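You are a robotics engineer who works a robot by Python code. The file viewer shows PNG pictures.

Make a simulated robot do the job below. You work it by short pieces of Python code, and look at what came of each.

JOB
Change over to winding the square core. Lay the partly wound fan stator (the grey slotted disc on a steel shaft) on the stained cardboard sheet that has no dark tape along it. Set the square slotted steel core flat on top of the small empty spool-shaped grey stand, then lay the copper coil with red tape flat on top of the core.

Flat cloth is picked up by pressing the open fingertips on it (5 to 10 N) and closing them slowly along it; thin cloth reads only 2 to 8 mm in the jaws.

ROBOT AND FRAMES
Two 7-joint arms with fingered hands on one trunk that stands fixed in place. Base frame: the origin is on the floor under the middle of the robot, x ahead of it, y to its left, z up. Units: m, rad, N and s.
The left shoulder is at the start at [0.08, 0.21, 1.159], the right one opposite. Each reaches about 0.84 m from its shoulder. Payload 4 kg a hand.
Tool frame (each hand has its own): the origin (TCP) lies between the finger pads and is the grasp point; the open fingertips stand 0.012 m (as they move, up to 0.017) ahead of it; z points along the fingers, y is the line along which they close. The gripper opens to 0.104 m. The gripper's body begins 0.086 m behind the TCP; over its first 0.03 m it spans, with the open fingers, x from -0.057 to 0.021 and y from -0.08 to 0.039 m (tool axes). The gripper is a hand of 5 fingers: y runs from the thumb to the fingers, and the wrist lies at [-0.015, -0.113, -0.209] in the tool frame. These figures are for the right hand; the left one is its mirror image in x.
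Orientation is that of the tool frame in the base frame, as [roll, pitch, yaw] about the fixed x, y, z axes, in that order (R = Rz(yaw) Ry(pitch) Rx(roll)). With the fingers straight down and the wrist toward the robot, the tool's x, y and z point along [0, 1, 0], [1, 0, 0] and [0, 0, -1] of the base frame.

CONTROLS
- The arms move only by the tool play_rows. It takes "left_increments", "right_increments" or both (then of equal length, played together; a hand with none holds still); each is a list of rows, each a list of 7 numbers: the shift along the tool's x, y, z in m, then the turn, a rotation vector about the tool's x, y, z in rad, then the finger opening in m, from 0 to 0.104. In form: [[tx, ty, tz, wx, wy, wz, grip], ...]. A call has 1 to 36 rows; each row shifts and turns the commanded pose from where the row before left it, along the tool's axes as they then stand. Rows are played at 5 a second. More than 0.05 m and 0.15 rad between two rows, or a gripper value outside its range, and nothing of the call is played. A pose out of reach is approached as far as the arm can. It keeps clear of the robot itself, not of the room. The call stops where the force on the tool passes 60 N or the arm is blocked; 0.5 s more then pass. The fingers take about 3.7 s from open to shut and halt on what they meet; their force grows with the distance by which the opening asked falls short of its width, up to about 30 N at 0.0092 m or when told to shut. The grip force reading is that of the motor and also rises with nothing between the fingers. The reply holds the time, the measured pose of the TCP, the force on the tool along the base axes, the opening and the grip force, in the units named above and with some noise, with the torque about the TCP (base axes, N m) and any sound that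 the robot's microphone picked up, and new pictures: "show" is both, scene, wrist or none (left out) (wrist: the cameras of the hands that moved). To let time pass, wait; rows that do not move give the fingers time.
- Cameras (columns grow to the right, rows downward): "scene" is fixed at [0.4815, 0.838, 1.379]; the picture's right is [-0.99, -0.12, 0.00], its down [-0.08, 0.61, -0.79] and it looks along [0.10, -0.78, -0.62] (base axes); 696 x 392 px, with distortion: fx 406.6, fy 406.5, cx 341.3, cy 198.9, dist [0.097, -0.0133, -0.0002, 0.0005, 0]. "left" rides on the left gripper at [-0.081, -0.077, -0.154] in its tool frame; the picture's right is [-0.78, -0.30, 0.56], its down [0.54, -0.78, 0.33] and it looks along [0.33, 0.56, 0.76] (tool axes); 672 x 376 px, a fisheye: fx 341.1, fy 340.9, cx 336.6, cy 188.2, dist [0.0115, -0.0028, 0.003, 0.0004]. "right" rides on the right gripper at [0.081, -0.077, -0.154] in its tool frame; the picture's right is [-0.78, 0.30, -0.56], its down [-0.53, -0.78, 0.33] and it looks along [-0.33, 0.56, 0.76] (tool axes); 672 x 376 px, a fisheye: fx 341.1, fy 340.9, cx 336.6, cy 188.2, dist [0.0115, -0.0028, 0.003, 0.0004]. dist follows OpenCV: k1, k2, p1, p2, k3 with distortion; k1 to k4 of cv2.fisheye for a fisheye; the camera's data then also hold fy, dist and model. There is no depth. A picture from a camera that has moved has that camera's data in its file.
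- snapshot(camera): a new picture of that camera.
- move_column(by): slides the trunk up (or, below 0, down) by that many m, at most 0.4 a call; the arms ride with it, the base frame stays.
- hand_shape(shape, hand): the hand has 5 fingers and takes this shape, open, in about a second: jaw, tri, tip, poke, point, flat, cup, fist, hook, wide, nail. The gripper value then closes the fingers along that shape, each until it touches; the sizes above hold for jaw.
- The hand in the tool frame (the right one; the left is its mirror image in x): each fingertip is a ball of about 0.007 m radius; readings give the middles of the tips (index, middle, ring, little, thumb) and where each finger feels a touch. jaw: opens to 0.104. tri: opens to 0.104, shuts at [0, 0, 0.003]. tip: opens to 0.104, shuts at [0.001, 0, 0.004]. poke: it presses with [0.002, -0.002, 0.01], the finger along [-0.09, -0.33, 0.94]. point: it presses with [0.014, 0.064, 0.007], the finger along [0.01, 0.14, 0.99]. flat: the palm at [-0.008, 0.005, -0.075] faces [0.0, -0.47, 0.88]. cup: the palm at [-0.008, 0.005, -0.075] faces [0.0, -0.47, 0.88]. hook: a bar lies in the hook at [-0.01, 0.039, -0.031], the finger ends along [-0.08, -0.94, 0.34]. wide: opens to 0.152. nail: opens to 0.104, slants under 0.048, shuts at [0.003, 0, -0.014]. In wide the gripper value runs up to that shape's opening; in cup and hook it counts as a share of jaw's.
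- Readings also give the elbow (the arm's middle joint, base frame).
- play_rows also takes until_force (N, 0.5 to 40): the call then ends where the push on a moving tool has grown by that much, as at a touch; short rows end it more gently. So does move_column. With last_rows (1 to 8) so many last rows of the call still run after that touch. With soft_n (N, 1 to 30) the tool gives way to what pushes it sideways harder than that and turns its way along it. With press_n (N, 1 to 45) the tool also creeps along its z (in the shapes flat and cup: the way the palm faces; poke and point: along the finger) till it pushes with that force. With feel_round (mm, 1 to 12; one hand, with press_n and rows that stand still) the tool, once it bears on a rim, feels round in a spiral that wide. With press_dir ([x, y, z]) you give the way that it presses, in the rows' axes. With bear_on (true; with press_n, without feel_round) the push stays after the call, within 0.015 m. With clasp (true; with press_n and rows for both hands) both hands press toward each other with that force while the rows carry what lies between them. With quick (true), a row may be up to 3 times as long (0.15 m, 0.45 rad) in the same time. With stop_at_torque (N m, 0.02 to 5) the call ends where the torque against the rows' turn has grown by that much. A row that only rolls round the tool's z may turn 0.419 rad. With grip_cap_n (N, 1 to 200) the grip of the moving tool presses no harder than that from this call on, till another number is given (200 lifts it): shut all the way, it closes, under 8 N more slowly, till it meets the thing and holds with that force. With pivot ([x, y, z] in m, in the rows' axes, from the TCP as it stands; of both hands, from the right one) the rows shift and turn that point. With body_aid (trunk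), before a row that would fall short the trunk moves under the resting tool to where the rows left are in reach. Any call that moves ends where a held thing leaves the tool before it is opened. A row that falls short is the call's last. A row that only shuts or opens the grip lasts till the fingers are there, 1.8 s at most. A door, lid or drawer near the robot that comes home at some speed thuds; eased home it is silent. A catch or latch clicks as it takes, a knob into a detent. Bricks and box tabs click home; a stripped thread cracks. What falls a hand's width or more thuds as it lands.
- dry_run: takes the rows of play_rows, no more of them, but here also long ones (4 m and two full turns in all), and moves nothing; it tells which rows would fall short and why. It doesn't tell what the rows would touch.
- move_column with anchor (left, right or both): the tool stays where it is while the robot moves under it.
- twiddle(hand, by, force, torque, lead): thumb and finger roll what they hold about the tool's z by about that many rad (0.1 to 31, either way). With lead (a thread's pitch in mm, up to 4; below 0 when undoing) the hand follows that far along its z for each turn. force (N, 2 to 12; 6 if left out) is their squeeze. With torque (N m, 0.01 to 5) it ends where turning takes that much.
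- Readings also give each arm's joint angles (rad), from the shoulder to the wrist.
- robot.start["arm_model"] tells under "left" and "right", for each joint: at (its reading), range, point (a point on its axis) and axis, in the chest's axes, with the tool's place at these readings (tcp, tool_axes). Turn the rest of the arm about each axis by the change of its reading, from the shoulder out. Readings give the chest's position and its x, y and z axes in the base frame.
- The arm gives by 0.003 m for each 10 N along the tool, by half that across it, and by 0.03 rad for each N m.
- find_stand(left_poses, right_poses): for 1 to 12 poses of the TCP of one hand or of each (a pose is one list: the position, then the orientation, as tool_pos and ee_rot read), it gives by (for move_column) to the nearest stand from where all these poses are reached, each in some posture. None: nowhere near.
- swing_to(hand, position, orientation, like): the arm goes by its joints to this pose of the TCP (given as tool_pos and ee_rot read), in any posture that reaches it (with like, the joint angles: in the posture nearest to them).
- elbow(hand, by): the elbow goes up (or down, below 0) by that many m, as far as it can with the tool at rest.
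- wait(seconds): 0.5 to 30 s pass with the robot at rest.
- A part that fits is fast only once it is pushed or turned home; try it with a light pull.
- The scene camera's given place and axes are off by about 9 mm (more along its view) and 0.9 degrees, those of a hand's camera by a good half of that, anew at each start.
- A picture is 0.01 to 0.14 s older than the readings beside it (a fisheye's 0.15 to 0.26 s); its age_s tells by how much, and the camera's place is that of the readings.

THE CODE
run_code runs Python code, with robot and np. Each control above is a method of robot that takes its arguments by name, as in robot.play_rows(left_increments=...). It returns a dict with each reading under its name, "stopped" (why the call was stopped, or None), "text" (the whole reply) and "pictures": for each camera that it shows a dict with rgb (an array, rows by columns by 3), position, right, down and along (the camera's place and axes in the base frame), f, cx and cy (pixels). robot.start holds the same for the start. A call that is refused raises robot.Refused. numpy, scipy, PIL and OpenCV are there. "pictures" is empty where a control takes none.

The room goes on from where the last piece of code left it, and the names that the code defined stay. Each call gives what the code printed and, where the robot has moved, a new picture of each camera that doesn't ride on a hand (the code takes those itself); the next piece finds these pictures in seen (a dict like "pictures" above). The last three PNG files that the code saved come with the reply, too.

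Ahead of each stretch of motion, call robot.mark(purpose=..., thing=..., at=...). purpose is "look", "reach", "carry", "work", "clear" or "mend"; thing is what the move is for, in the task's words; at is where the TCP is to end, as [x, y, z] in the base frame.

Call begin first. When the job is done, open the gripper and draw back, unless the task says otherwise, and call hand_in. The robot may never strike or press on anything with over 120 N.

Request:
begin()

```text
The code runs in /workdir/runs/start0.
time_s: 0.0
left_tool_pos: [0.5644, 0.1774, 1.0889]
left_ee_rot: [-3.138, 0.001, 1.572]
left_force: [0.2, -0.3, 0.0]
left_wrist_torque: [-0.02, -0.04, -0.05]
left_finger_gap: 0.1038
left_gripper_force: 0.0
left_shape: jaw
left_fingertips: [[-0.0059, 0.0582, 0.0032], [0.0112, 0.0591, 0.0037], [0.0278, 0.0594, -0.0001], [0.043, 0.0569, -0.0197], [0.0001, -0.0599, 0.0023]]
left_joint angles: [-0.34, 1.204, 0.394, 1.58, -0.452, -2.014, -0.286]
left_elbow: [0.3351, 0.11, 1.0357]
right_tool_pos: [0.5305, -0.316, 1.0912]
right_ee_rot: [-3.14, 0.0, 1.571]
right_force: [0.2, 0.2, -0.2]
right_wrist_torque: [0.0, 0.0, 0.0]
right_finger_gap: 0.1036
right_gripper_force: 0.0
right_shape: jaw
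right_fingertips: [[0.005, 0.0585, 0.0028], [-0.0111, 0.0586, 0.0042], [-0.0276, 0.0591, -0.0008], [-0.0434, 0.0563, -0.0187], [0.0003, -0.0597, 0.002]]
right_joint angles: [0.648, 1.196, -0.389, 1.634, 0.656, -2.016, 0.148]
right_elbow: [0.2924, -0.379, 1.034]
trunk travel left (down, up): [-0.534, 0.306]
chest position: [0.0035, -0.0009, 1.1596]
chest axes: [[1.0, -0.0002, -0.0031], [0.0002, 1.0, 0.0008], [0.0031, -0.0008, 1.0]]
at 0 s; pictures: scene
```

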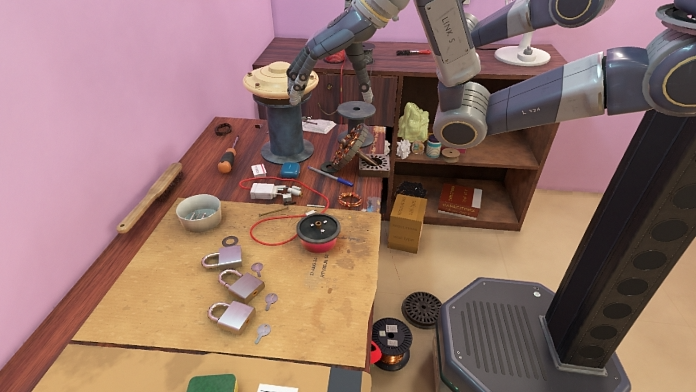

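```python
from PIL import Image
import cv2
print(robot.start.keys())
pics={}
for c in ['scene','left','right']:
    r=robot.snapshot(camera=c)
    p=r['pictures'][c]; pics[c]=p
    print(c,{k:(v if k!='rgb' else v.shape) for k,v in p.items()})
    Image.fromarray(p['rgb']).resize((p['rgb'].shape[1]*2,p['rgb'].shape[0]*2),Image.LANCZOS).save(c+'.png')
print(robot.start['arm_model'])
```

```text
dict_keys(['stopped', 'text', 'time_s', 'left_tool_pos', 'left_ee_rot', 'left_force', 'left_wrist_torque', 'left_finger_gap', 'left_gripper_force', 'left_shape', 'left_fingertips', 'left_joint angles', 'left_elbow', 'right_tool_pos', 'right_ee_rot', 'right_force', 'right_wrist_torque', 'right_finger_gap', 'right_gripper_force', 'right_shape', 'right_fingertips', 'right_joint angles', 'right_elbow', 'trunk travel left (down, up)', 'chest position', 'chest axes', 'pictures', 'arm_model'])
scene {'position': array([0.4815, 0.838 , 1.379 ]), 'right': array([-0.9925, -0.1224,  0.    ]), 'down': array([-0.0756,  0.6134, -0.7862]), 'along': array([ 0.0962, -0.7803, -0.618 ]), 'f': 406.6, 'cx': 341.3, 'cy': 198.9, 'fy': 406.5, 'dist': array([ 0.097 , -0.0133, -0.0002,  0.0005,  0.    ]), 'model': 'radial', 'age_s': 0.095, 'rgb': (392, 696, 3)}
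left {'position': array([0.4876, 0.0981, 1.243 ]), 'right': array([-0.2986, -0.7747, -0.5574]), 'down': array([-0.7761,  0.537 , -0.3306]), 'along': array([ 0.5555,  0.3339, -0.7616]), 'f': 341.1, 'cx': 336.6, 'cy': 188.2, 'fy': 340.9, 'dist': array([ 0.0115, -0.0028,  0.003 ,  0.0004]), 'model': 'fisheye', 'age_s': 0.239, 'rgb': (376, 672, 3)}
right {'position': array([ 0.4534, -0.2352,  1.2457]), 'right': array([ 0.2961, -0.7763,  0.5566]), 'down': array([-0.7767, -0.5349, -0.3328]), 'along': array([ 0.5559, -0.3338, -0.7612]), 'f': 341.1, 'cx': 336.6, 'cy': 188.2, 'fy': 340.9, 'dist': array([ 0.0115, -0.0028,  0.003 ,  0.0004]), 'model': 'fisheye', 'age_s': 0.233, 'rgb': (376, 672, 3)}
{'left': {'at': [-0.34034, 1.2048, 0.39514, 1.57917, -0.45134, -2.01411, -0.28658], 'range': [[-1.8675, 1.8675], [-1.15192, 2.16421], [-2.56563, 2.56563], [0.03491, 2.56563], [-2.86234, 2.86234], [-2.00713, 2.00713], [-3.00197, 3.00197]], 'point': [[0.0762, 0.211, 0.0702], [0.0764, 0.211, 0.0002], [0.1557, 0.1829, -0.0318], [0.3321, 0.1123, -0.1236], [0.3556, 0.143, -0.0335], [0.4433, 0.1952, 0.1432], [0.4857, 0.1952, 0.0875]], 'axis': [[-0.0031, 0.0008, 1.0], [-0.3339, -0.9426, -0.0003], [-0.8813, 0.3121, 0.3549], [-0.1794, -0.9157, 0.3596], [-0.4297, -0.2559, -0.866], [0.2246, -0.9592, 0.172], [-0.6057, 0.0008, 0.7957]], 'slides': [False, False, False, False, False, False, False], 'tcp': [0.5578, 0.18, -0.0655], 'tool_axes': [[0.0003, 1.0, -0.0008], [1.0, -0.0003, 0.0049], [0.0049, -0.0008, -1.0]]}, 'right': {'at': [0.64699, 1.19573, -0.38903, 1.63293, 0.65677, -2.01586, 0.14783], 'range': [[-1.8675, 1.8675], [-1.15192, 2.16421], [-2.56563, 2.56563], [0.03491, 2.56563], [-2.86234, 2.86234], [-2.00713, 2.00713], [-3.00197, 3.00197]], 'point': [[0.0762, -0.209, 0.0705], [0.0764, -0.209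, 0.0005], [0.1433, -0.2596, -0.0322], [0.2896, -0.3794, -0.1258], [0.3172, -0.3555, -0.0348], [0.4089, -0.3282, 0.1453], [0.4513, -0.3283, 0.0897]], 'axis': [[0.0031, -0.0008, -1.0], [-0.6028, -0.7979, -0.0012], [0.7435, -0.5612, -0.3636], [-0.448, -0.8217, 0.3522], [0.4493, 0.1336, 0.8833], [0.117, -0.989, 0.0901], [0.6059, -0.0007, -0.7956]], 'slides': [False, False, False, False, False, False, False], 'tcp': [0.5234, -0.3134, -0.0633], 'tool_axes': [[0.0002, 1.0, -0.0008], [1.0, -0.0002, 0.0051], [0.0051, -0.0008, -1.0]]}}
at 0 s; pictures: scene.png, left.png, right.png
```

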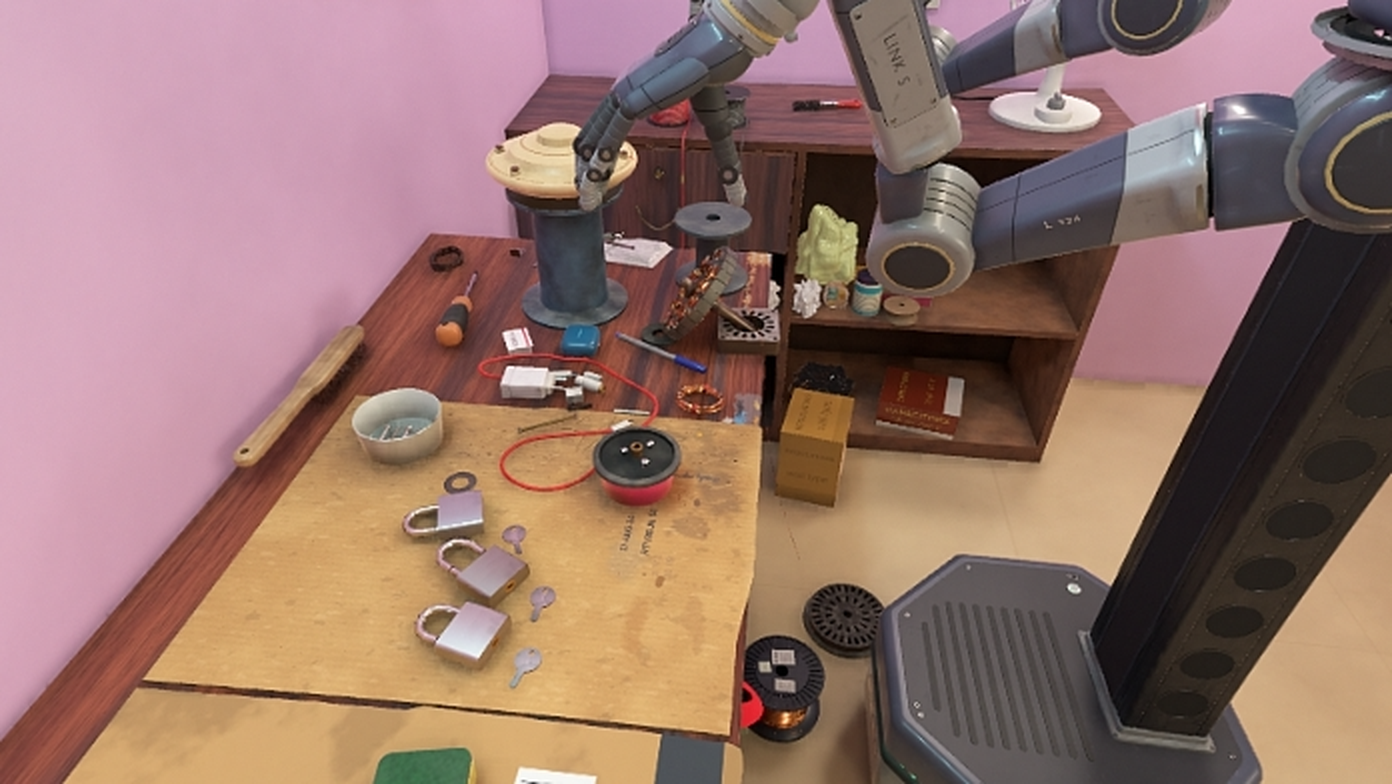

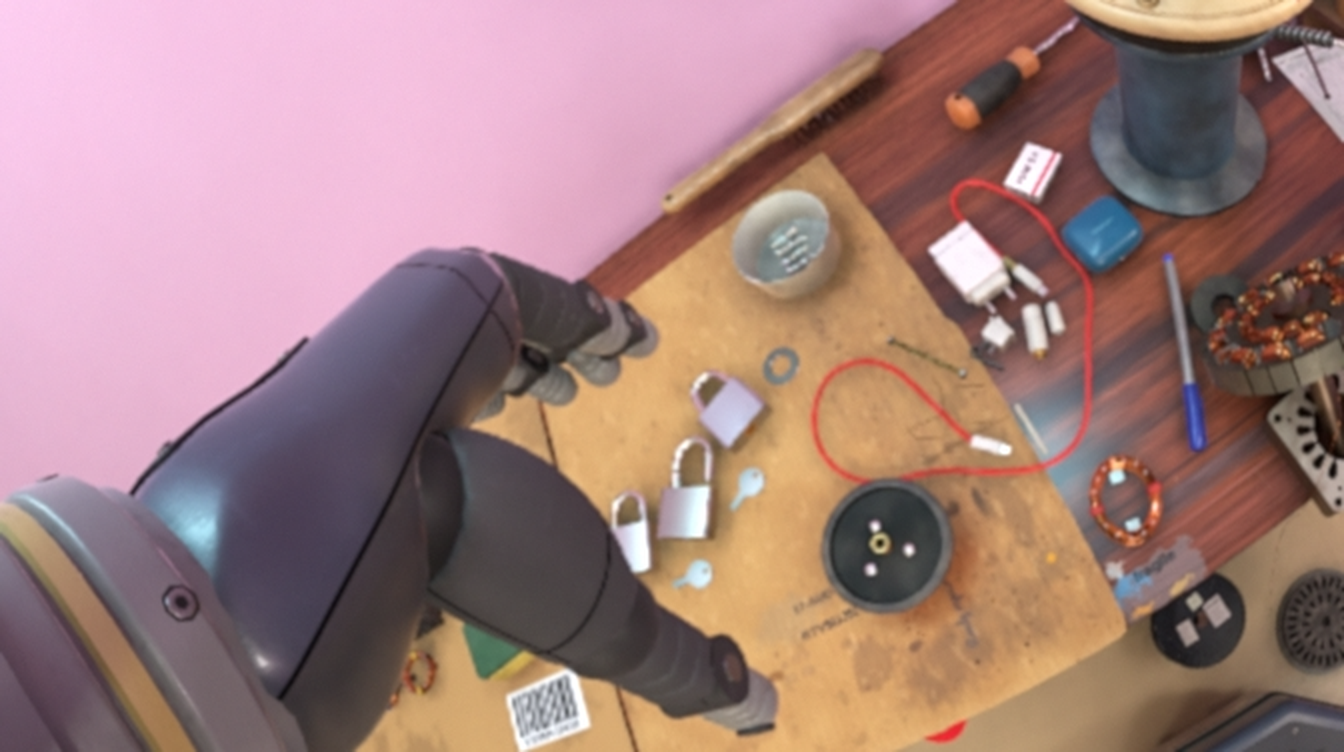

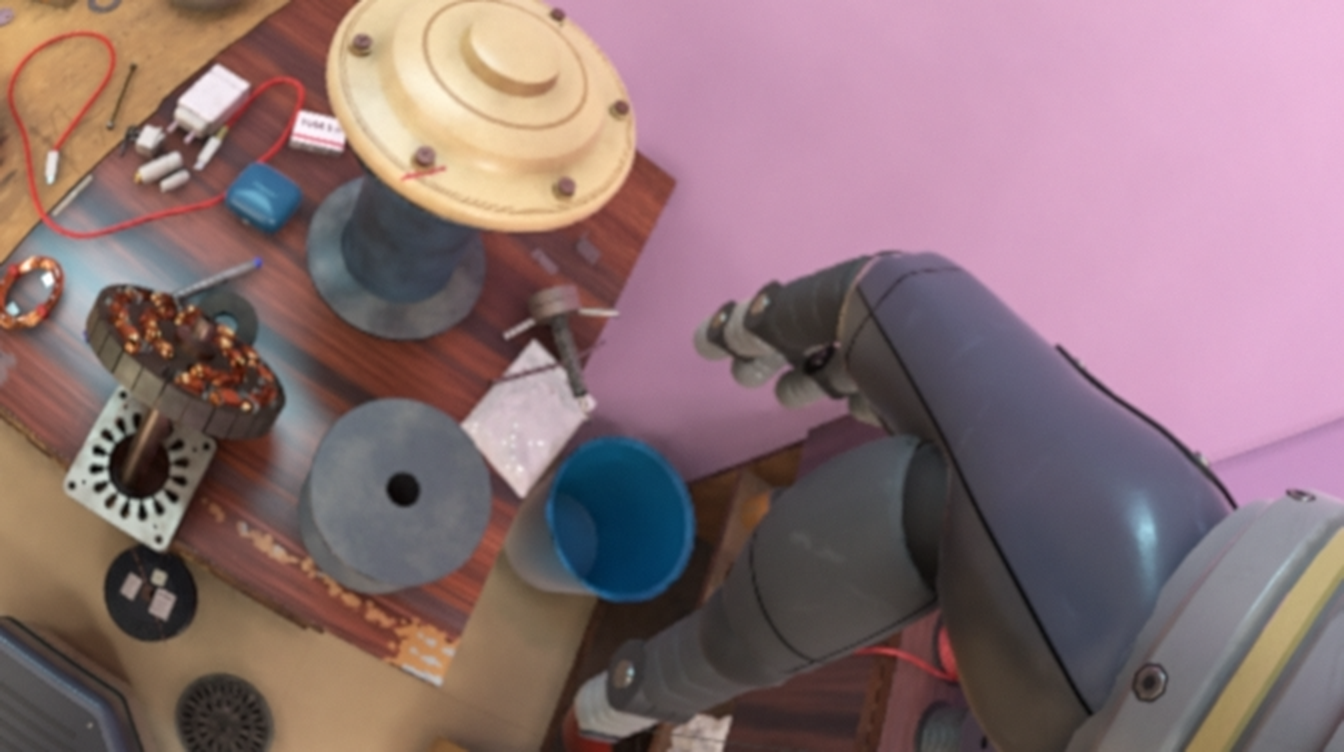

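```python
from scipy.spatial.transform import Rotation as Rot
def ray(p,u,v):
    K=np.array([[p['f'],0,p['cx']],[0,p.get('fy',p['f']),p['cy']],[0,0,1.]])
    pt=np.array([[[u,v]]],float)
    if p['model']=='fisheye': n=cv2.fisheye.undistortPoints(pt,K,np.array(p['dist'],float))[0,0]
    else: n=cv2.undistortPoints(pt,K,np.array(p['dist'],float))[0,0]
    d=n[0]*p['right']+n[1]*p['down']+p['along']
    return np.array(p['position']),d/np.linalg.norm(d)
def onz(p,u,v,z):
    o,d=ray(p,u,v); return o+d*(z-o[2])/d[2]
def proj(p,X):
    X=np.atleast_2d(np.array(X,float))
    K=np.array([[p['f'],0,p['cx']],[0,p.get('fy',p['f']),p['cy']],[0,0,1.]])
    C=(X-p['position'])@np.array([p['right'],p['down'],p['along']]).T
    if p['model']=='fisheye':
        r=np.hypot(C[:,0],C[:,1]); th=np.arctan2(r,C[:,2]); k=p['dist']
        td=th*(1+k[0]*th**2+k[1]*th**4+k[2]*th**6+k[3]*th**8)
        s=td/np.maximum(r,1e-9)
        return np.c_[K[0,0]*C[:,0]*s+K[0,2],K[1,1]*C[:,1]*s+K[1,2]]
    return cv2.projectPoints(C.reshape(-1,1,3),np.zeros(3),np.zeros(3),K,np.array(p['dist'],float))[0][:,0]
def tri(obs):
    A=np.zeros((3,3));b=np.zeros(3);rs=[]
    for p,u,v in obs:
        o,d=ray(p,u,v);M=np.eye(3)-np.outer(d,d);A+=M;b+=M@o;rs.append((o,M))
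    X=np.linalg.solve(A,b)
    return X,[float(np.linalg.norm(M@(X-o))) for o,M in rs]
from PIL import ImageDraw
def crop(p,box,s,name=None,grid=10,pts=None,lines=None):
    im=Image.fromarray(p['rgb']).crop(box).resize(((box[2]-box[0])*s,(box[3]-box[1])*s),Image.BICUBIC)
    d=ImageDraw.Draw(im)
    f=lambda u,v:((u-box[0]+.5)*s,(v-box[1]+.5)*s)
    if grid:
        for u in range((box[0]//grid+1)*grid,box[2],grid):
            x=f(u,0)[0]; d.line([(x,0),(x,8)],fill=(0,255,0)); d.text((x-8,9),str(u),fill=(0,255,0))
        for v in range((box[1]//grid+1)*grid,box[3],grid):
            y=f(0,v)[1]; d.line([(0,y),(8,y)],fill=(0,255,0)); d.text((10,y-5),str(v),fill=(0,255,0))
    if pts is not None:
        for u,v in proj(p,pts):
            x,y=f(u,v); d.ellipse([x-2,y-2,x+2,y+2],fill=(0,255,0))
    if lines is not None:
        for L in lines:
            d.line([f(u,v) for u,v in proj(p,L)],fill=(0,255,255))
    if name: im.save(name)
    return im
def avg(c,n=8):
    L=[robot.snapshot(camera=c)['pictures'][c] for i in range(n)]
    p=dict(L[-1]); p['rgb']=np.mean([q['rgb'] for q in L],0).round().astype(np.uint8)
    for k in ['position','right','down','along']: p[k]=np.mean([q[k] for q in L],0)
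    return p
S0,L0,R0=avg('scene'),avg('left'),avg('right')
crop(S0,(300,90,410,220),8,'a.png')
crop(R0,(0,110,260,350),5,'b.png')
crop(L0,(520,100,672,320),6,'c.png')
```

```text
at 0 s; pictures: a.png, b.png, c.png
```

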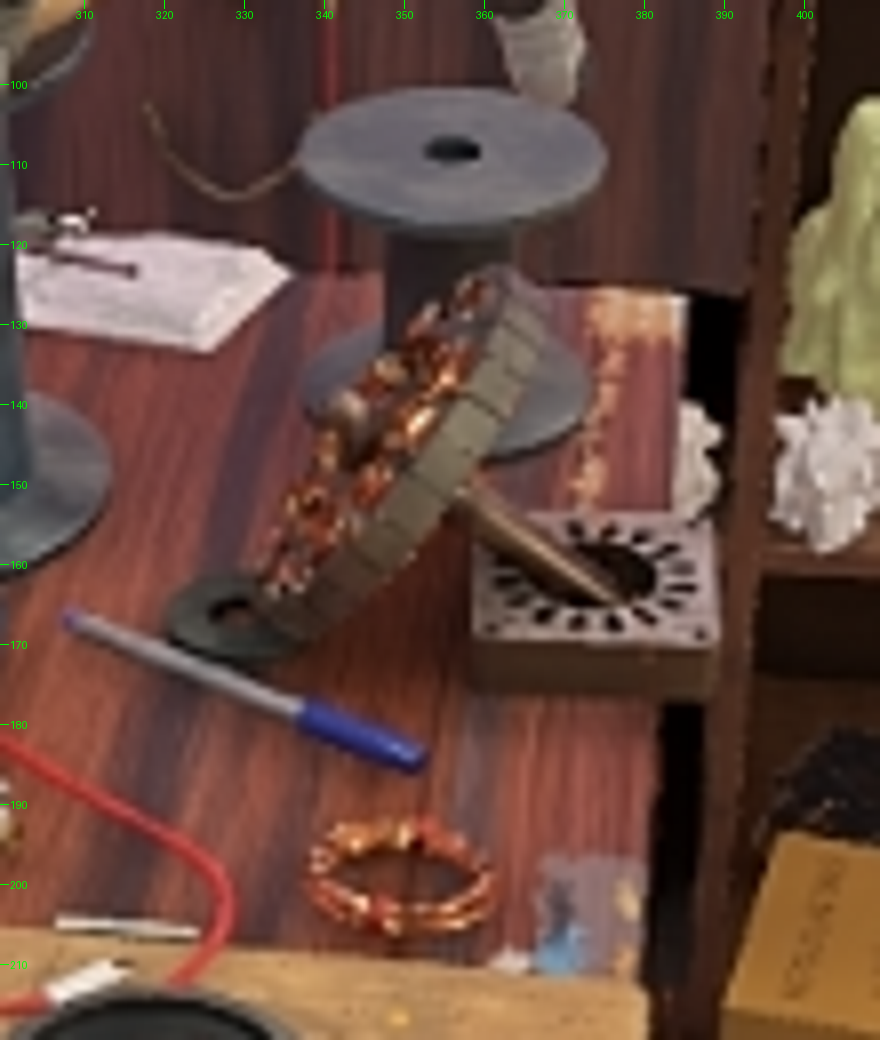

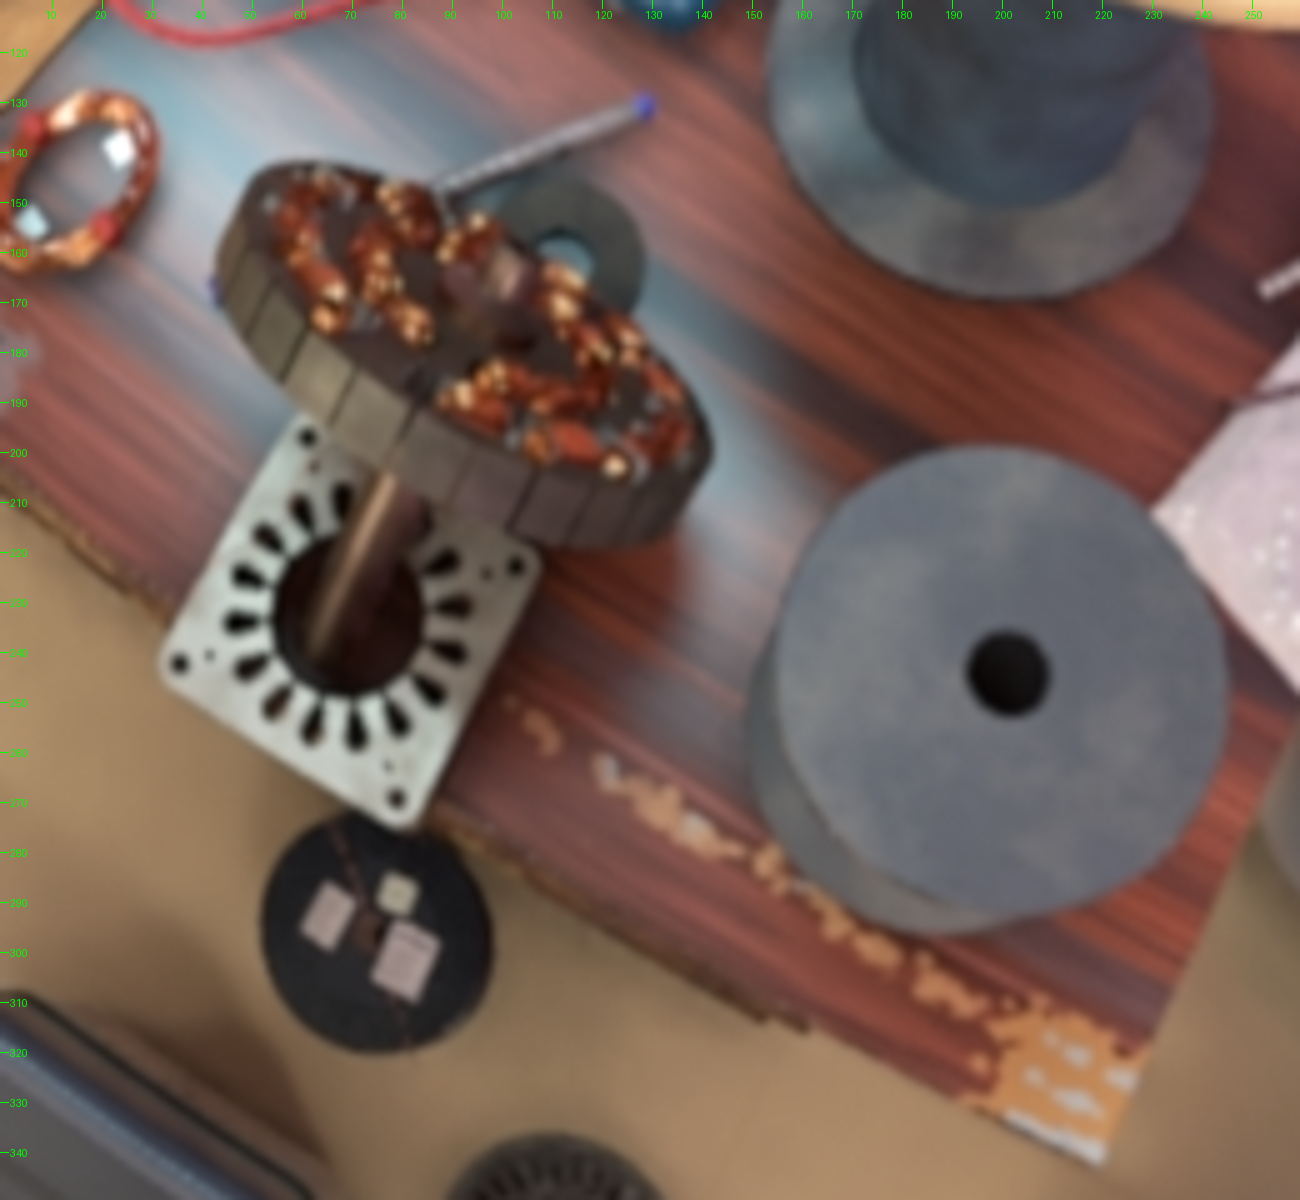

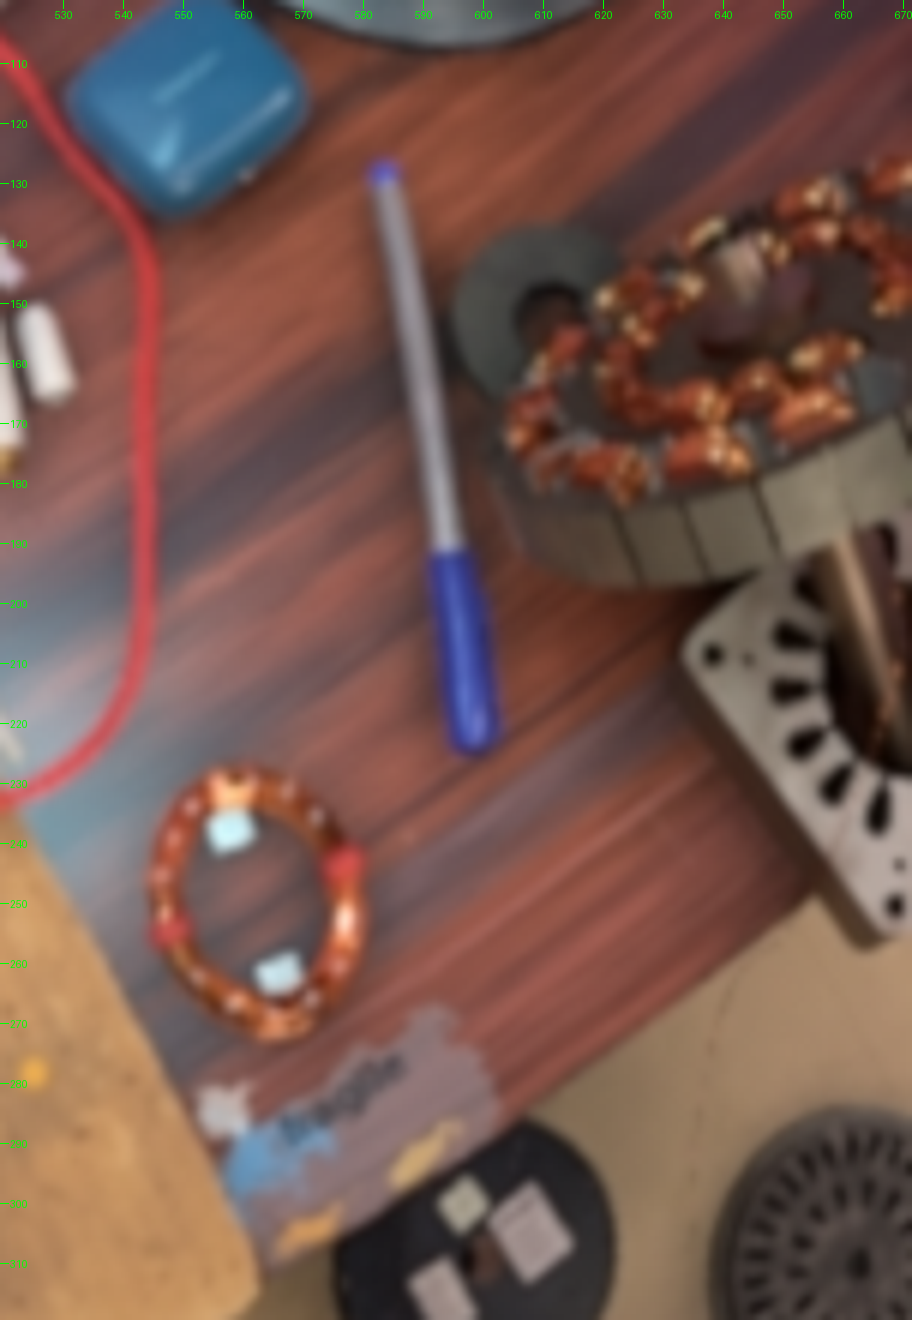

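```python
C={'pen':[(S0,308.5,166.8),(R0,128.3,130.7),(L0,583.5,128.3)],
'holeA':[(S0,361,167.8),(R0,61,197),(L0,638.3,208.5)],
'holeB':[(S0,387,168.5),(R0,35.5,242),(L0,668.7,250.3)],
'stand':[(S0,356,108),(R0,201,244)],
'washer':[(S0,329,166),(R0,112,161),(L0,611,152.5)],
't1':[(S0,353,193),(R0,20.5,155),(L0,577,243)],
't2':[(S0,347,204),(R0,6,134.5),(L0,547.5,254)],
'corner':[(S0,385.3,126.3),(R0,220,342)],
'stub':[(S0,342.5,140),(R0,101.5,162),(L0,642.5,141)]}
for k,o in C.items():
    X,e=tri(o);print(k,X.round(4),np.round(e,4), tri(o[1:])[0].round(4) if len(o)>2 else '')
crop(S0,(200,110,340,250),8,'a.png')
crop(R0,(0,0,200,130),6,'b.png')
crop(L0,(390,0,600,260),5,'c.png')
```

```text
pen [ 0.6827 -0.0935  0.748 ] [0.0058 0.0034 0.0062] [ 0.6751 -0.0937  0.7596]
holeA [ 0.5347 -0.078   0.7683] [0.0064 0.0033 0.0058] [ 0.5304 -0.0787  0.7786]
holeB [ 0.4649 -0.0826  0.7694] [0.0069 0.0035 0.0058] [ 0.4619 -0.0833  0.7796]
stand [ 0.5706 -0.2732  0.8432] [0.0044 0.0044] 
washer [ 0.6262 -0.1032  0.7491] [0.006 0.003 0.006] [ 0.6201 -0.1033  0.7596]
t1 [0.5474 0.0191 0.7551] [0.0054 0.0033 0.0057] [0.5433 0.0165 0.7665]
t2 [0.5575 0.0627 0.7534] [0.0057 0.0039 0.0062] [0.5528 0.0588 0.7668]
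corner [ 0.4807 -0.372   0.7376] [0.0045 0.0045] 
stub [ 0.59   -0.1146  0.829 ] [0.006  0.0034 0.0059] [ 0.5847 -0.1147  0.8389]
at 0 s; pictures: a.png, b.png, c.png
```

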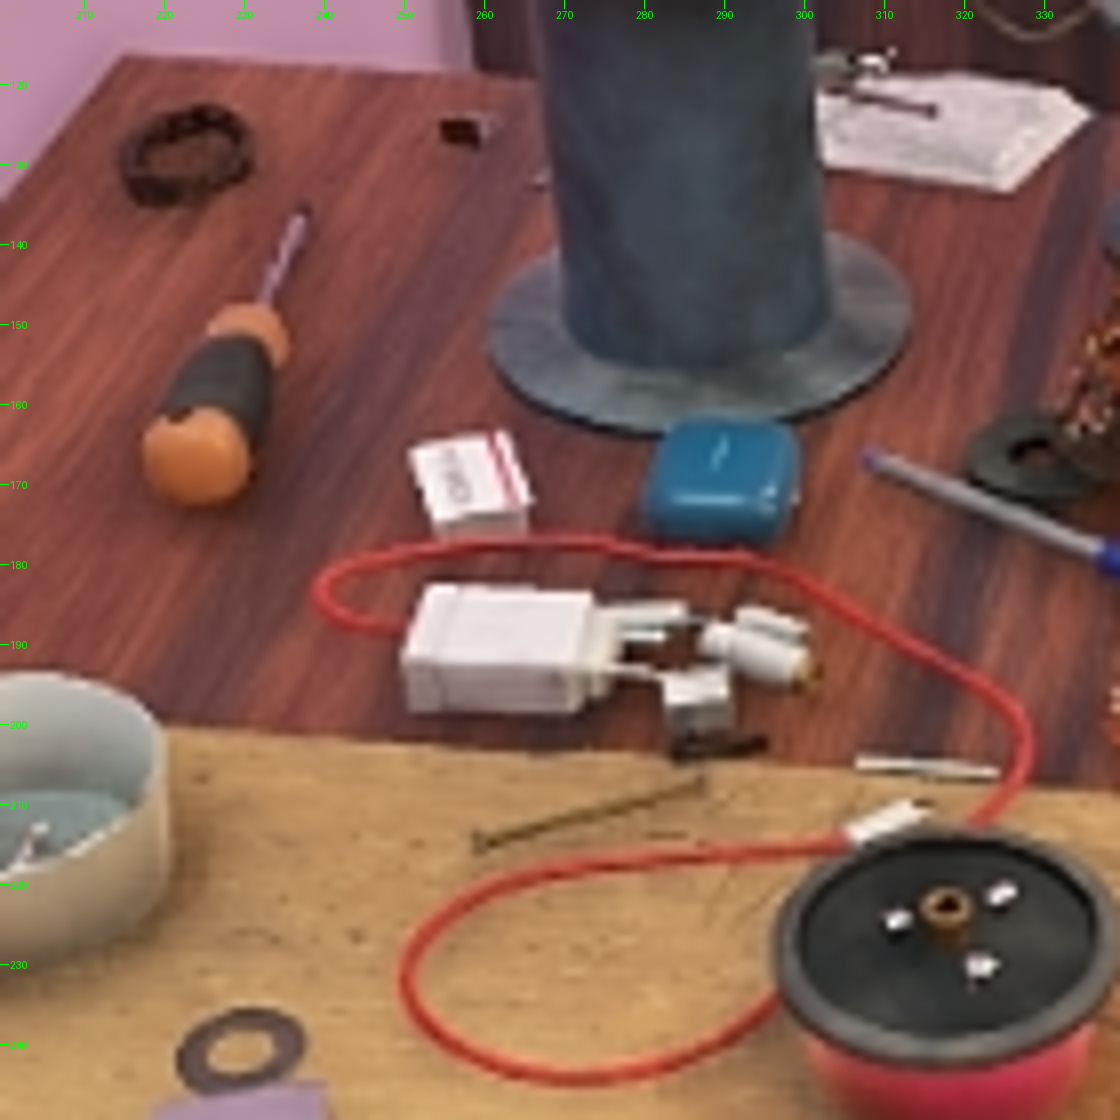

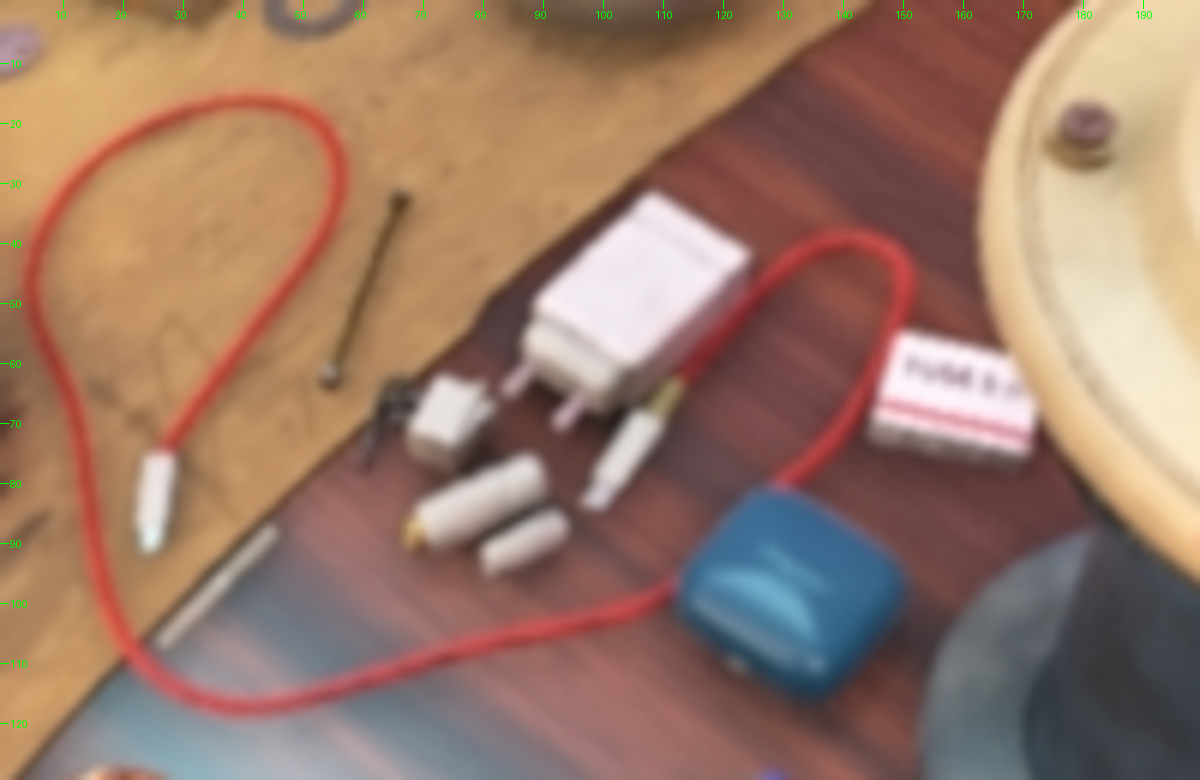

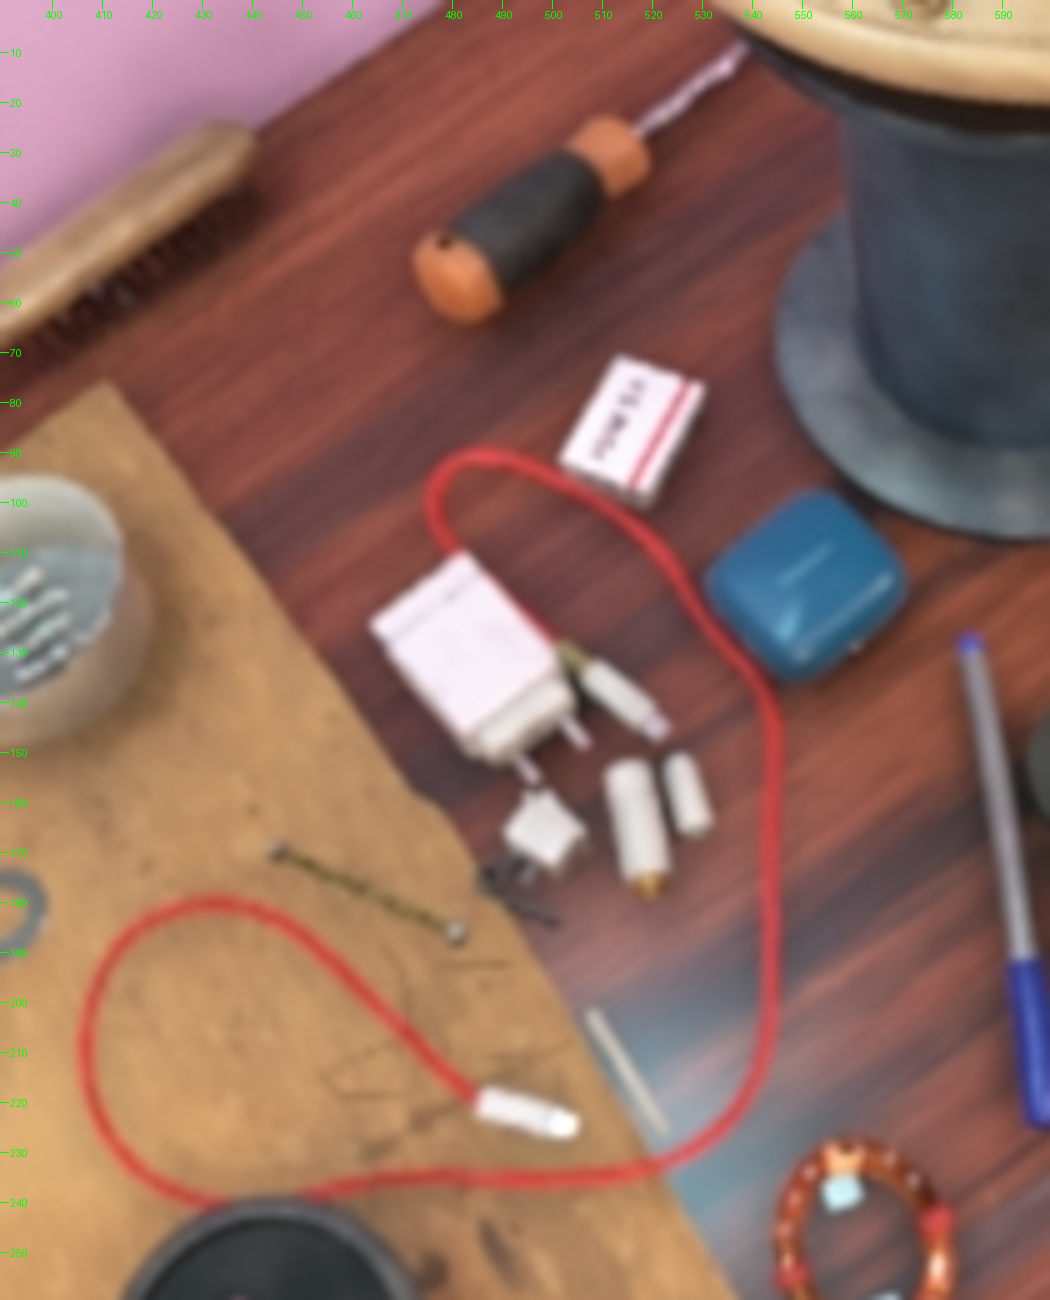

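```python
st=robot.snapshot(camera='scene')
def pose(r,h): return np.array(r[h+'_tool_pos']),Rot.from_euler('xyz',r[h+'_ee_rot']).as_matrix()
def tips(r,h):
    p,R=pose(r,h); return p+np.array(r[h+'_fingertips'])@R.T
r0=robot.start
TL,TR=tips(r0,'left'),tips(r0,'right')
print(proj(S0,TL),proj(S0,TR),proj(R0,TR),proj(L0,TL))
crop(S0,(275,20,395,120),10,'a.png',pts=np.r_[TL,TR])
crop(R0,(270,120,470,376),5,'b.png',pts=TR)
crop(L0,(220,120,420,376),5,'c.png',pts=TL)
```

```text
[[307.82230303  90.81682615]
 [305.4903472   95.18878317]
 [303.31398283  97.18325627]
 [302.24125259  89.72861356]
 [375.34767982  94.99371433]] [[3.54286388e+02 1.42170796e+01]
 [3.54836133e+02 1.31256710e+01]
 [3.55292861e+02 9.37445447e+00]
 [3.57060090e+02 3.97196893e-01]
 [3.99789874e+02 1.45063607e+01]] [[354.17075363 169.06859316]
 [371.23811825 183.1148287 ]
 [393.97503365 193.16779374]
 [428.23198884 200.3696346 ]
 [297.48620243 352.61577351]] [[321.96708717 167.65930245]
 [302.53652367 181.32609203]
 [280.88922523 192.42907107]
 [245.26698256 198.07554428]
 [378.23922398 352.39957064]]
at 0 s; pictures: a.png, b.png, c.png
```

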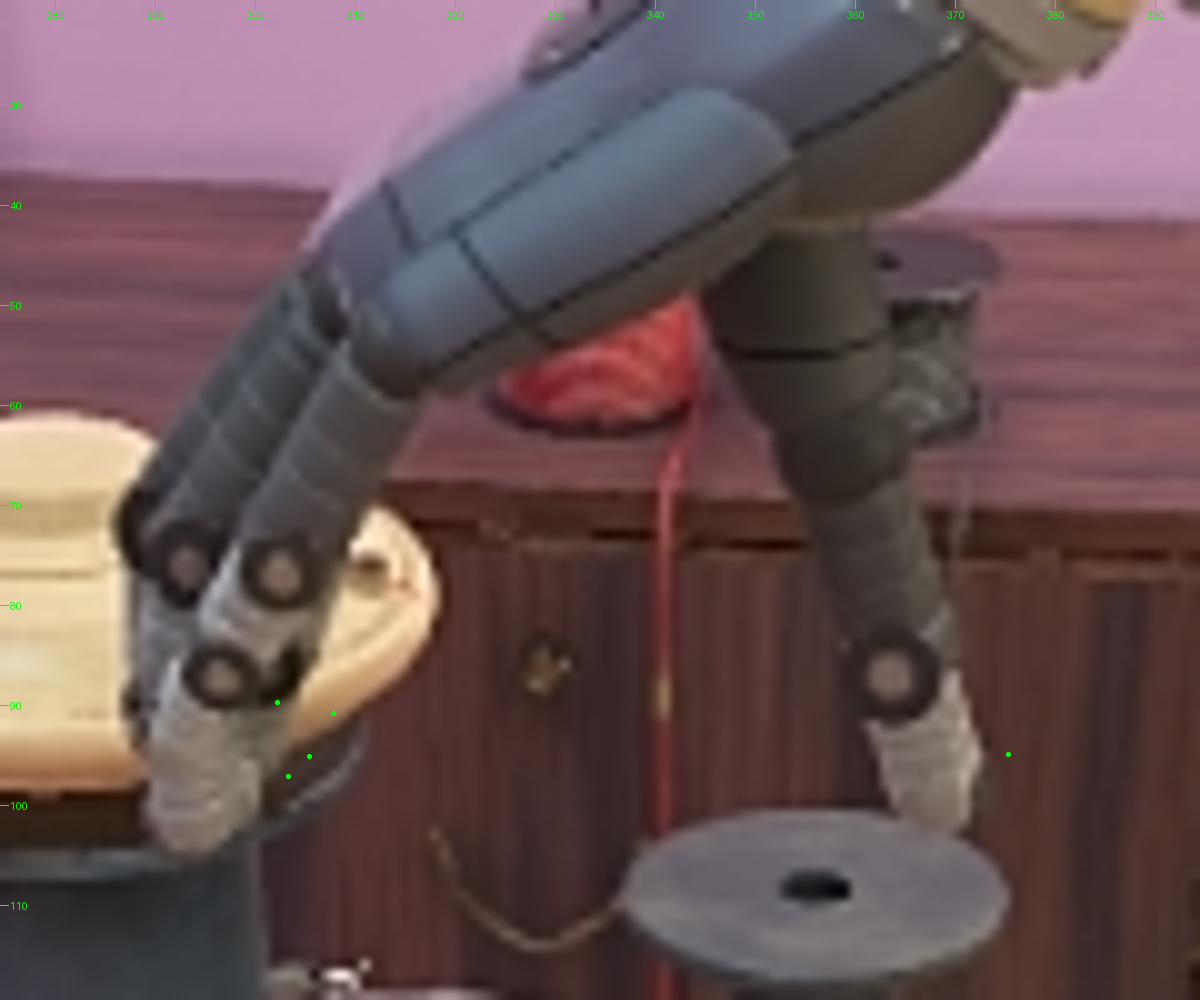

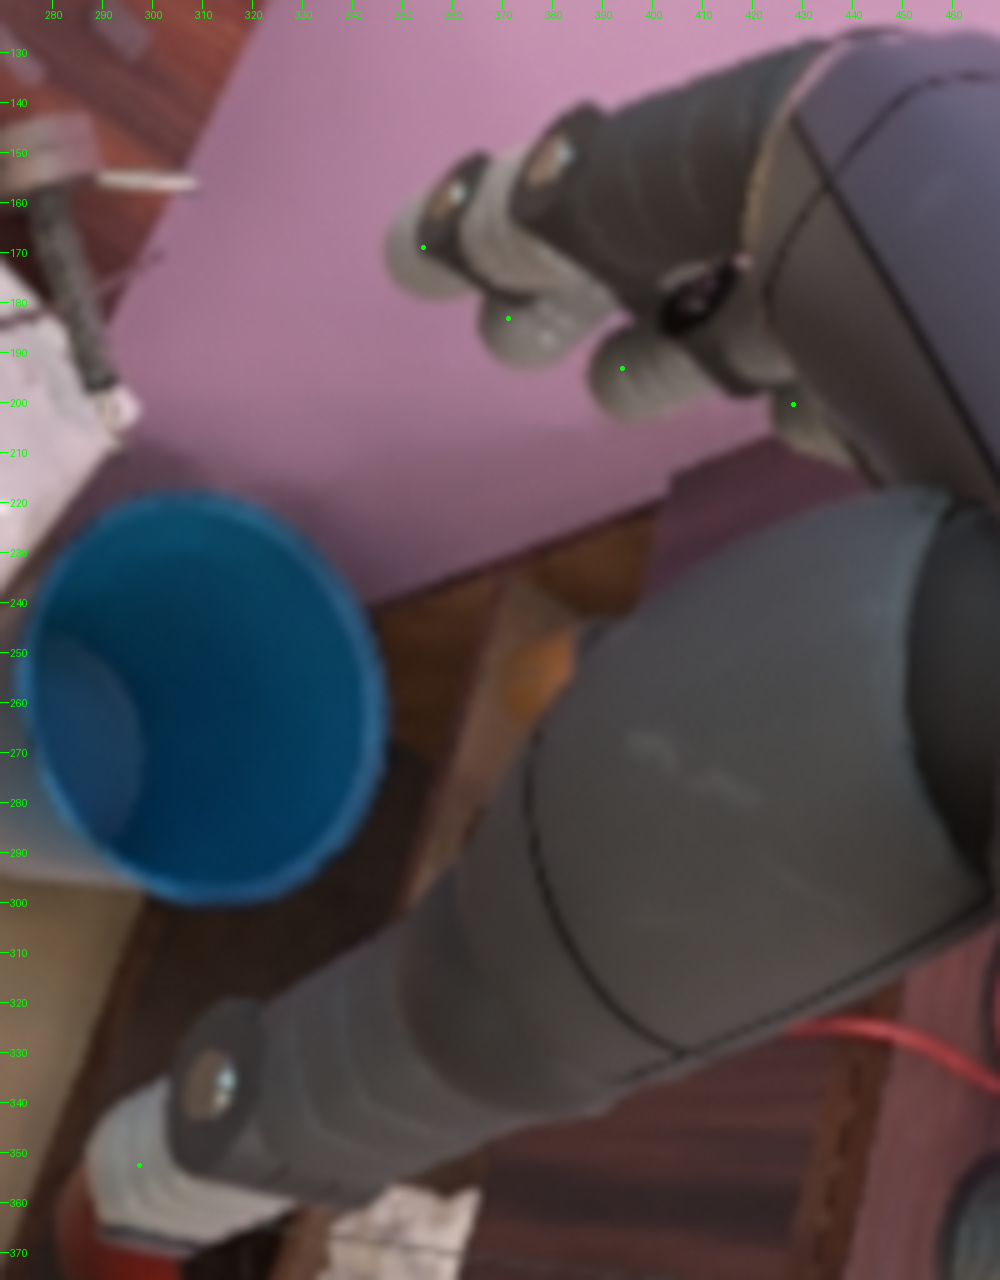

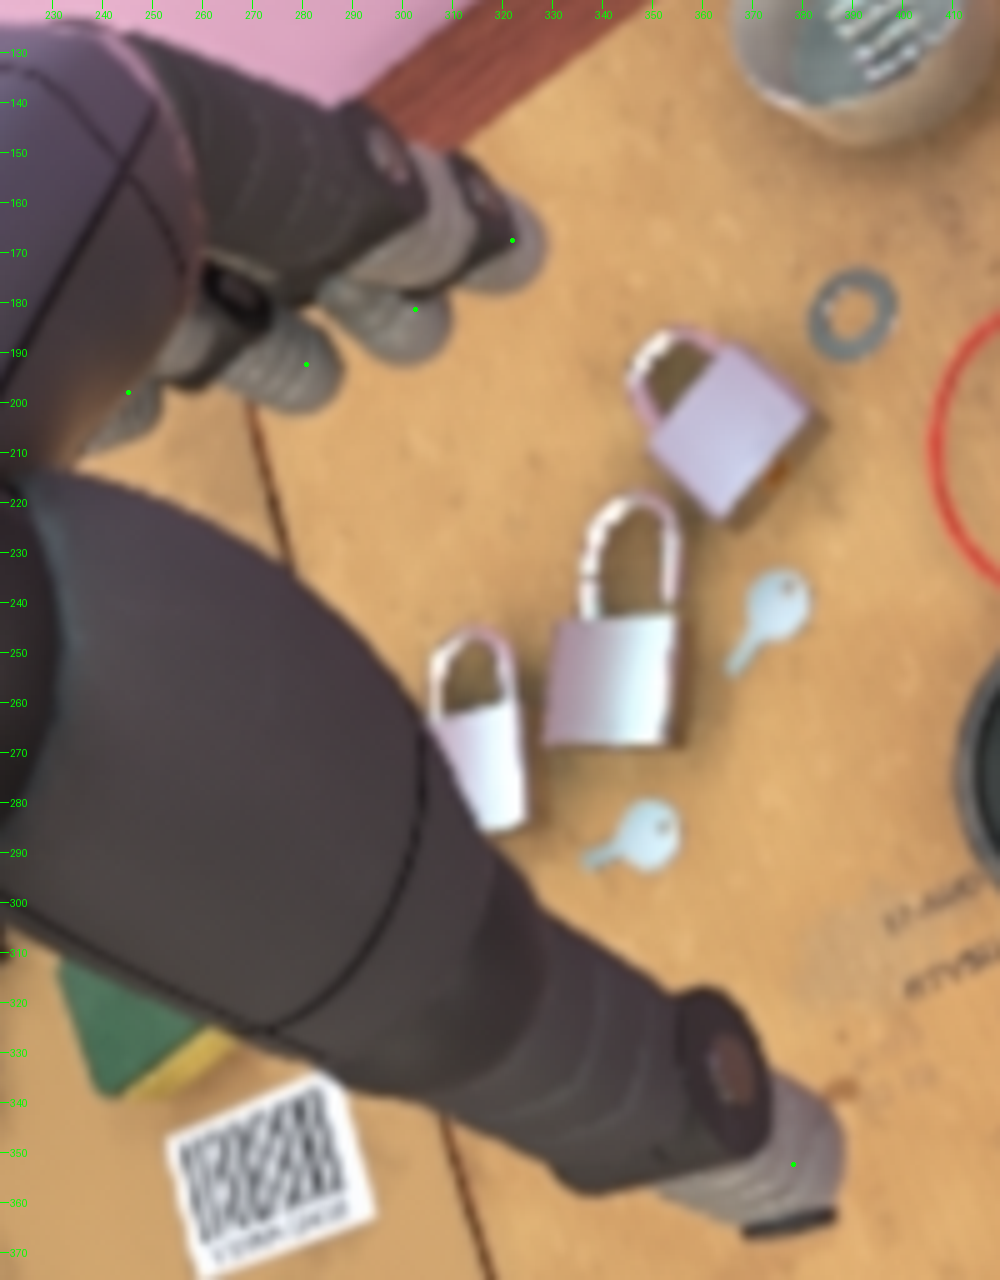

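```python
from scipy.optimize import least_squares
S0['cam']='scene';L0['cam']='left';R0['cam']='right'
C.update({'sc1':[(S0,259.5,215),(R0,66,33),(L0,445,170)],
'sc2':[(S0,287,207.3),(R0,54.3,62),(L0,480.7,185.7)],
'rod1':[(S0,306.7,204.8),(R0,45,88),(L0,507.7,201.7)],
'rod2':[(S0,324,206),(R0,26,107),(L0,522.5,225.7)],
'ch1':[(S0,249.7,191.3),(R0,108,31.3),(L0,463.5,124.5)],
'ch2':[(S0,253,182.6),(R0,124.3,42),(L0,482,109.7)],
'plug':[(S0,305.5,214),(R0,26.3,74.7),(L0,485,219.5)],
'sw':[(S0,229.5,240.7),(L0,390,182.7)],
'pul':[(S0,317.7,222.7),(L0,440,271.5)],
'cb':[(S0,178,197.7),(L0,410.5,75.5)],
'key1':[(S0,257,267.5),(L0,375,240.7)],
'key2':[(S0,271,298),(L0,349.5,286.3)],
'stain':[(S0,329.5,290.5),(L0,387.5,337.3)],
'dot':[(S0,349.3,216.7),(L0,525,278)],
})
FIX=[(S0,TL[4],367,98),(S0,TL[2],295,100),(R0,TR[0],356.5,169),(R0,TR[1],375,183),(R0,TR[2],397,193.5),(R0,TR[4],299,355),(L0,TL[0],318.5,168),(L0,TL[1],300,182.5),(L0,TL[2],278.5,192.5),(L0,TL[4],376,353)]
HZ={'corner':0,'rod1':0.0015,'rod2':0.0015,'pen':0.004,'sw':0.004,'cb':0.003,'stain':0.003,'dot':0.003,'key1':.005,'key2':.005}
def corr(p,x):
    q=dict(p);A=np.array([p['right'],p['down'],p['along']]).T
    q['position']=p['position']+A@x[:3];A2=A@Rot.from_rotvec(x[3:6]).as_matrix()
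    q['right'],q['down'],q['along']=A2.T;return q
CI={'scene':0,'left':6,'right':12}
def ba(C,FIX,HZ,extra=None):
    keys=list(C)
    x0=np.r_[np.zeros(18),0.75,np.concatenate([tri(C[k])[0] for k in keys])]
    sig=np.r_[[.006,.006,.009],[.01]*3,([.003]*3+[.006]*3)*2]
    def res(x):
        o=[x[:18]/sig];cache={}
        def cc(p):
            if id(p) not in cache: cache[id(p)]=corr(p,x[CI[p['cam']]:CI[p['cam']]+6])
            return cache[id(p)]
        P={}
        for i,k in enumerate(keys):
            X=x[19+3*i:22+3*i];P[k]=X
            for p,u,v in C[k]: o.append((proj(cc(p),X)[0]-[u,v])/(1.5 if k in('stub','t1','t2','washer') else .6))
            if k in HZ:o.append([(X[2]-x[18]-HZ[k])/.0015])
        for p,X,u,v in FIX:o.append((proj(cc(p),X)[0]-[u,v])/(1 if p['cam']=='scene' else 2.5))
        if extra:o.append(extra(x,P))
        return np.concatenate(o)
    s=least_squares(res,x0,loss='soft_l1')
    cov=np.linalg.inv(s.jac.T@s.jac);sd=np.sqrt(np.diag(cov))
    print('cost',s.cost,'table',s.x[18],sd[18]);print(s.x[:18].reshape(3,6).round(4))
    P={k:s.x[19+3*i:22+3*i] for i,k in enumerate(keys)}
    for i,k in enumerate(keys):print(k,P[k].round(4),sd[19+3*i:22+3*i].round(4))
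    return s.x[:18],s.x[18],P
CX,ZT,P=ba(C,FIX,HZ)
def fx(p): return corr(p,CX[CI[p['cam']]:CI[p['cam']]+6])
```

```text
cost 10.417620605155237 table 0.7545222890934027 0.003070525019332401
[[ 0.0106 -0.0031  0.0165  0.0077  0.0026 -0.0003]
 [ 0.0017 -0.0001 -0.0012  0.0017 -0.0012  0.0024]
 [-0.0015 -0.0001  0.0019 -0.0012 -0.0006 -0.0069]]
pen [ 0.6733 -0.0949  0.7589] [0.002  0.0015 0.0032]
holeA [ 0.529  -0.0801  0.7773] [0.0015 0.0014 0.003 ]
holeB [ 0.4605 -0.0847  0.7776] [0.0015 0.0015 0.003 ]
stand [ 0.5616 -0.2718  0.8555] [0.0017 0.0015 0.0034]
washer [ 0.6183 -0.1045  0.7595] [0.0024 0.0021 0.0046]
t1 [0.5417 0.0152 0.764 ] [0.0021 0.002  0.0043]
t2 [0.5515 0.0578 0.7625] [0.0021 0.0021 0.0044]
corner [ 0.4748 -0.3679  0.754 ] [0.002  0.0024 0.0035]
stub [ 0.5831 -0.1158  0.8381] [0.002  0.0019 0.0037]
sc1 [0.7483 0.1222 0.76  ] [0.0023 0.0018 0.0035]
sc2 [0.6908 0.0884 0.7622] [0.002  0.0016 0.0033]
rod1 [0.6482 0.0669 0.7565] [0.0018 0.0015 0.0032]
rod2 [0.6054 0.0672 0.7569] [0.0018 0.0016 0.0032]
ch1 [0.7897 0.0561 0.7756] [0.0026 0.0017 0.0035]
ch2 [0.7928 0.0174 0.7743] [0.0026 0.0016 0.0034]
plug [0.6427 0.1088 0.7629] [0.0018 0.0016 0.0033]
sw [0.7873 0.2129 0.7588] [0.0028 0.0023 0.0033]
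pul [0.5972 0.1915 0.8123] [0.0016 0.0017 0.0029]
cb [0.9635 0.0775 0.7571] [0.004  0.0023 0.0035]
key1 [0.7088 0.2792 0.7586] [0.0022 0.0025 0.0033]
key2 [0.6604 0.3513 0.7592] [0.0021 0.0028 0.0031]
stain [0.556  0.3201 0.7576] [0.0019 0.0025 0.0031]
dot [0.5407 0.0999 0.7576] [0.0016 0.0016 0.0032]
at 0 s; pictures: none, as the robot has not moved
```

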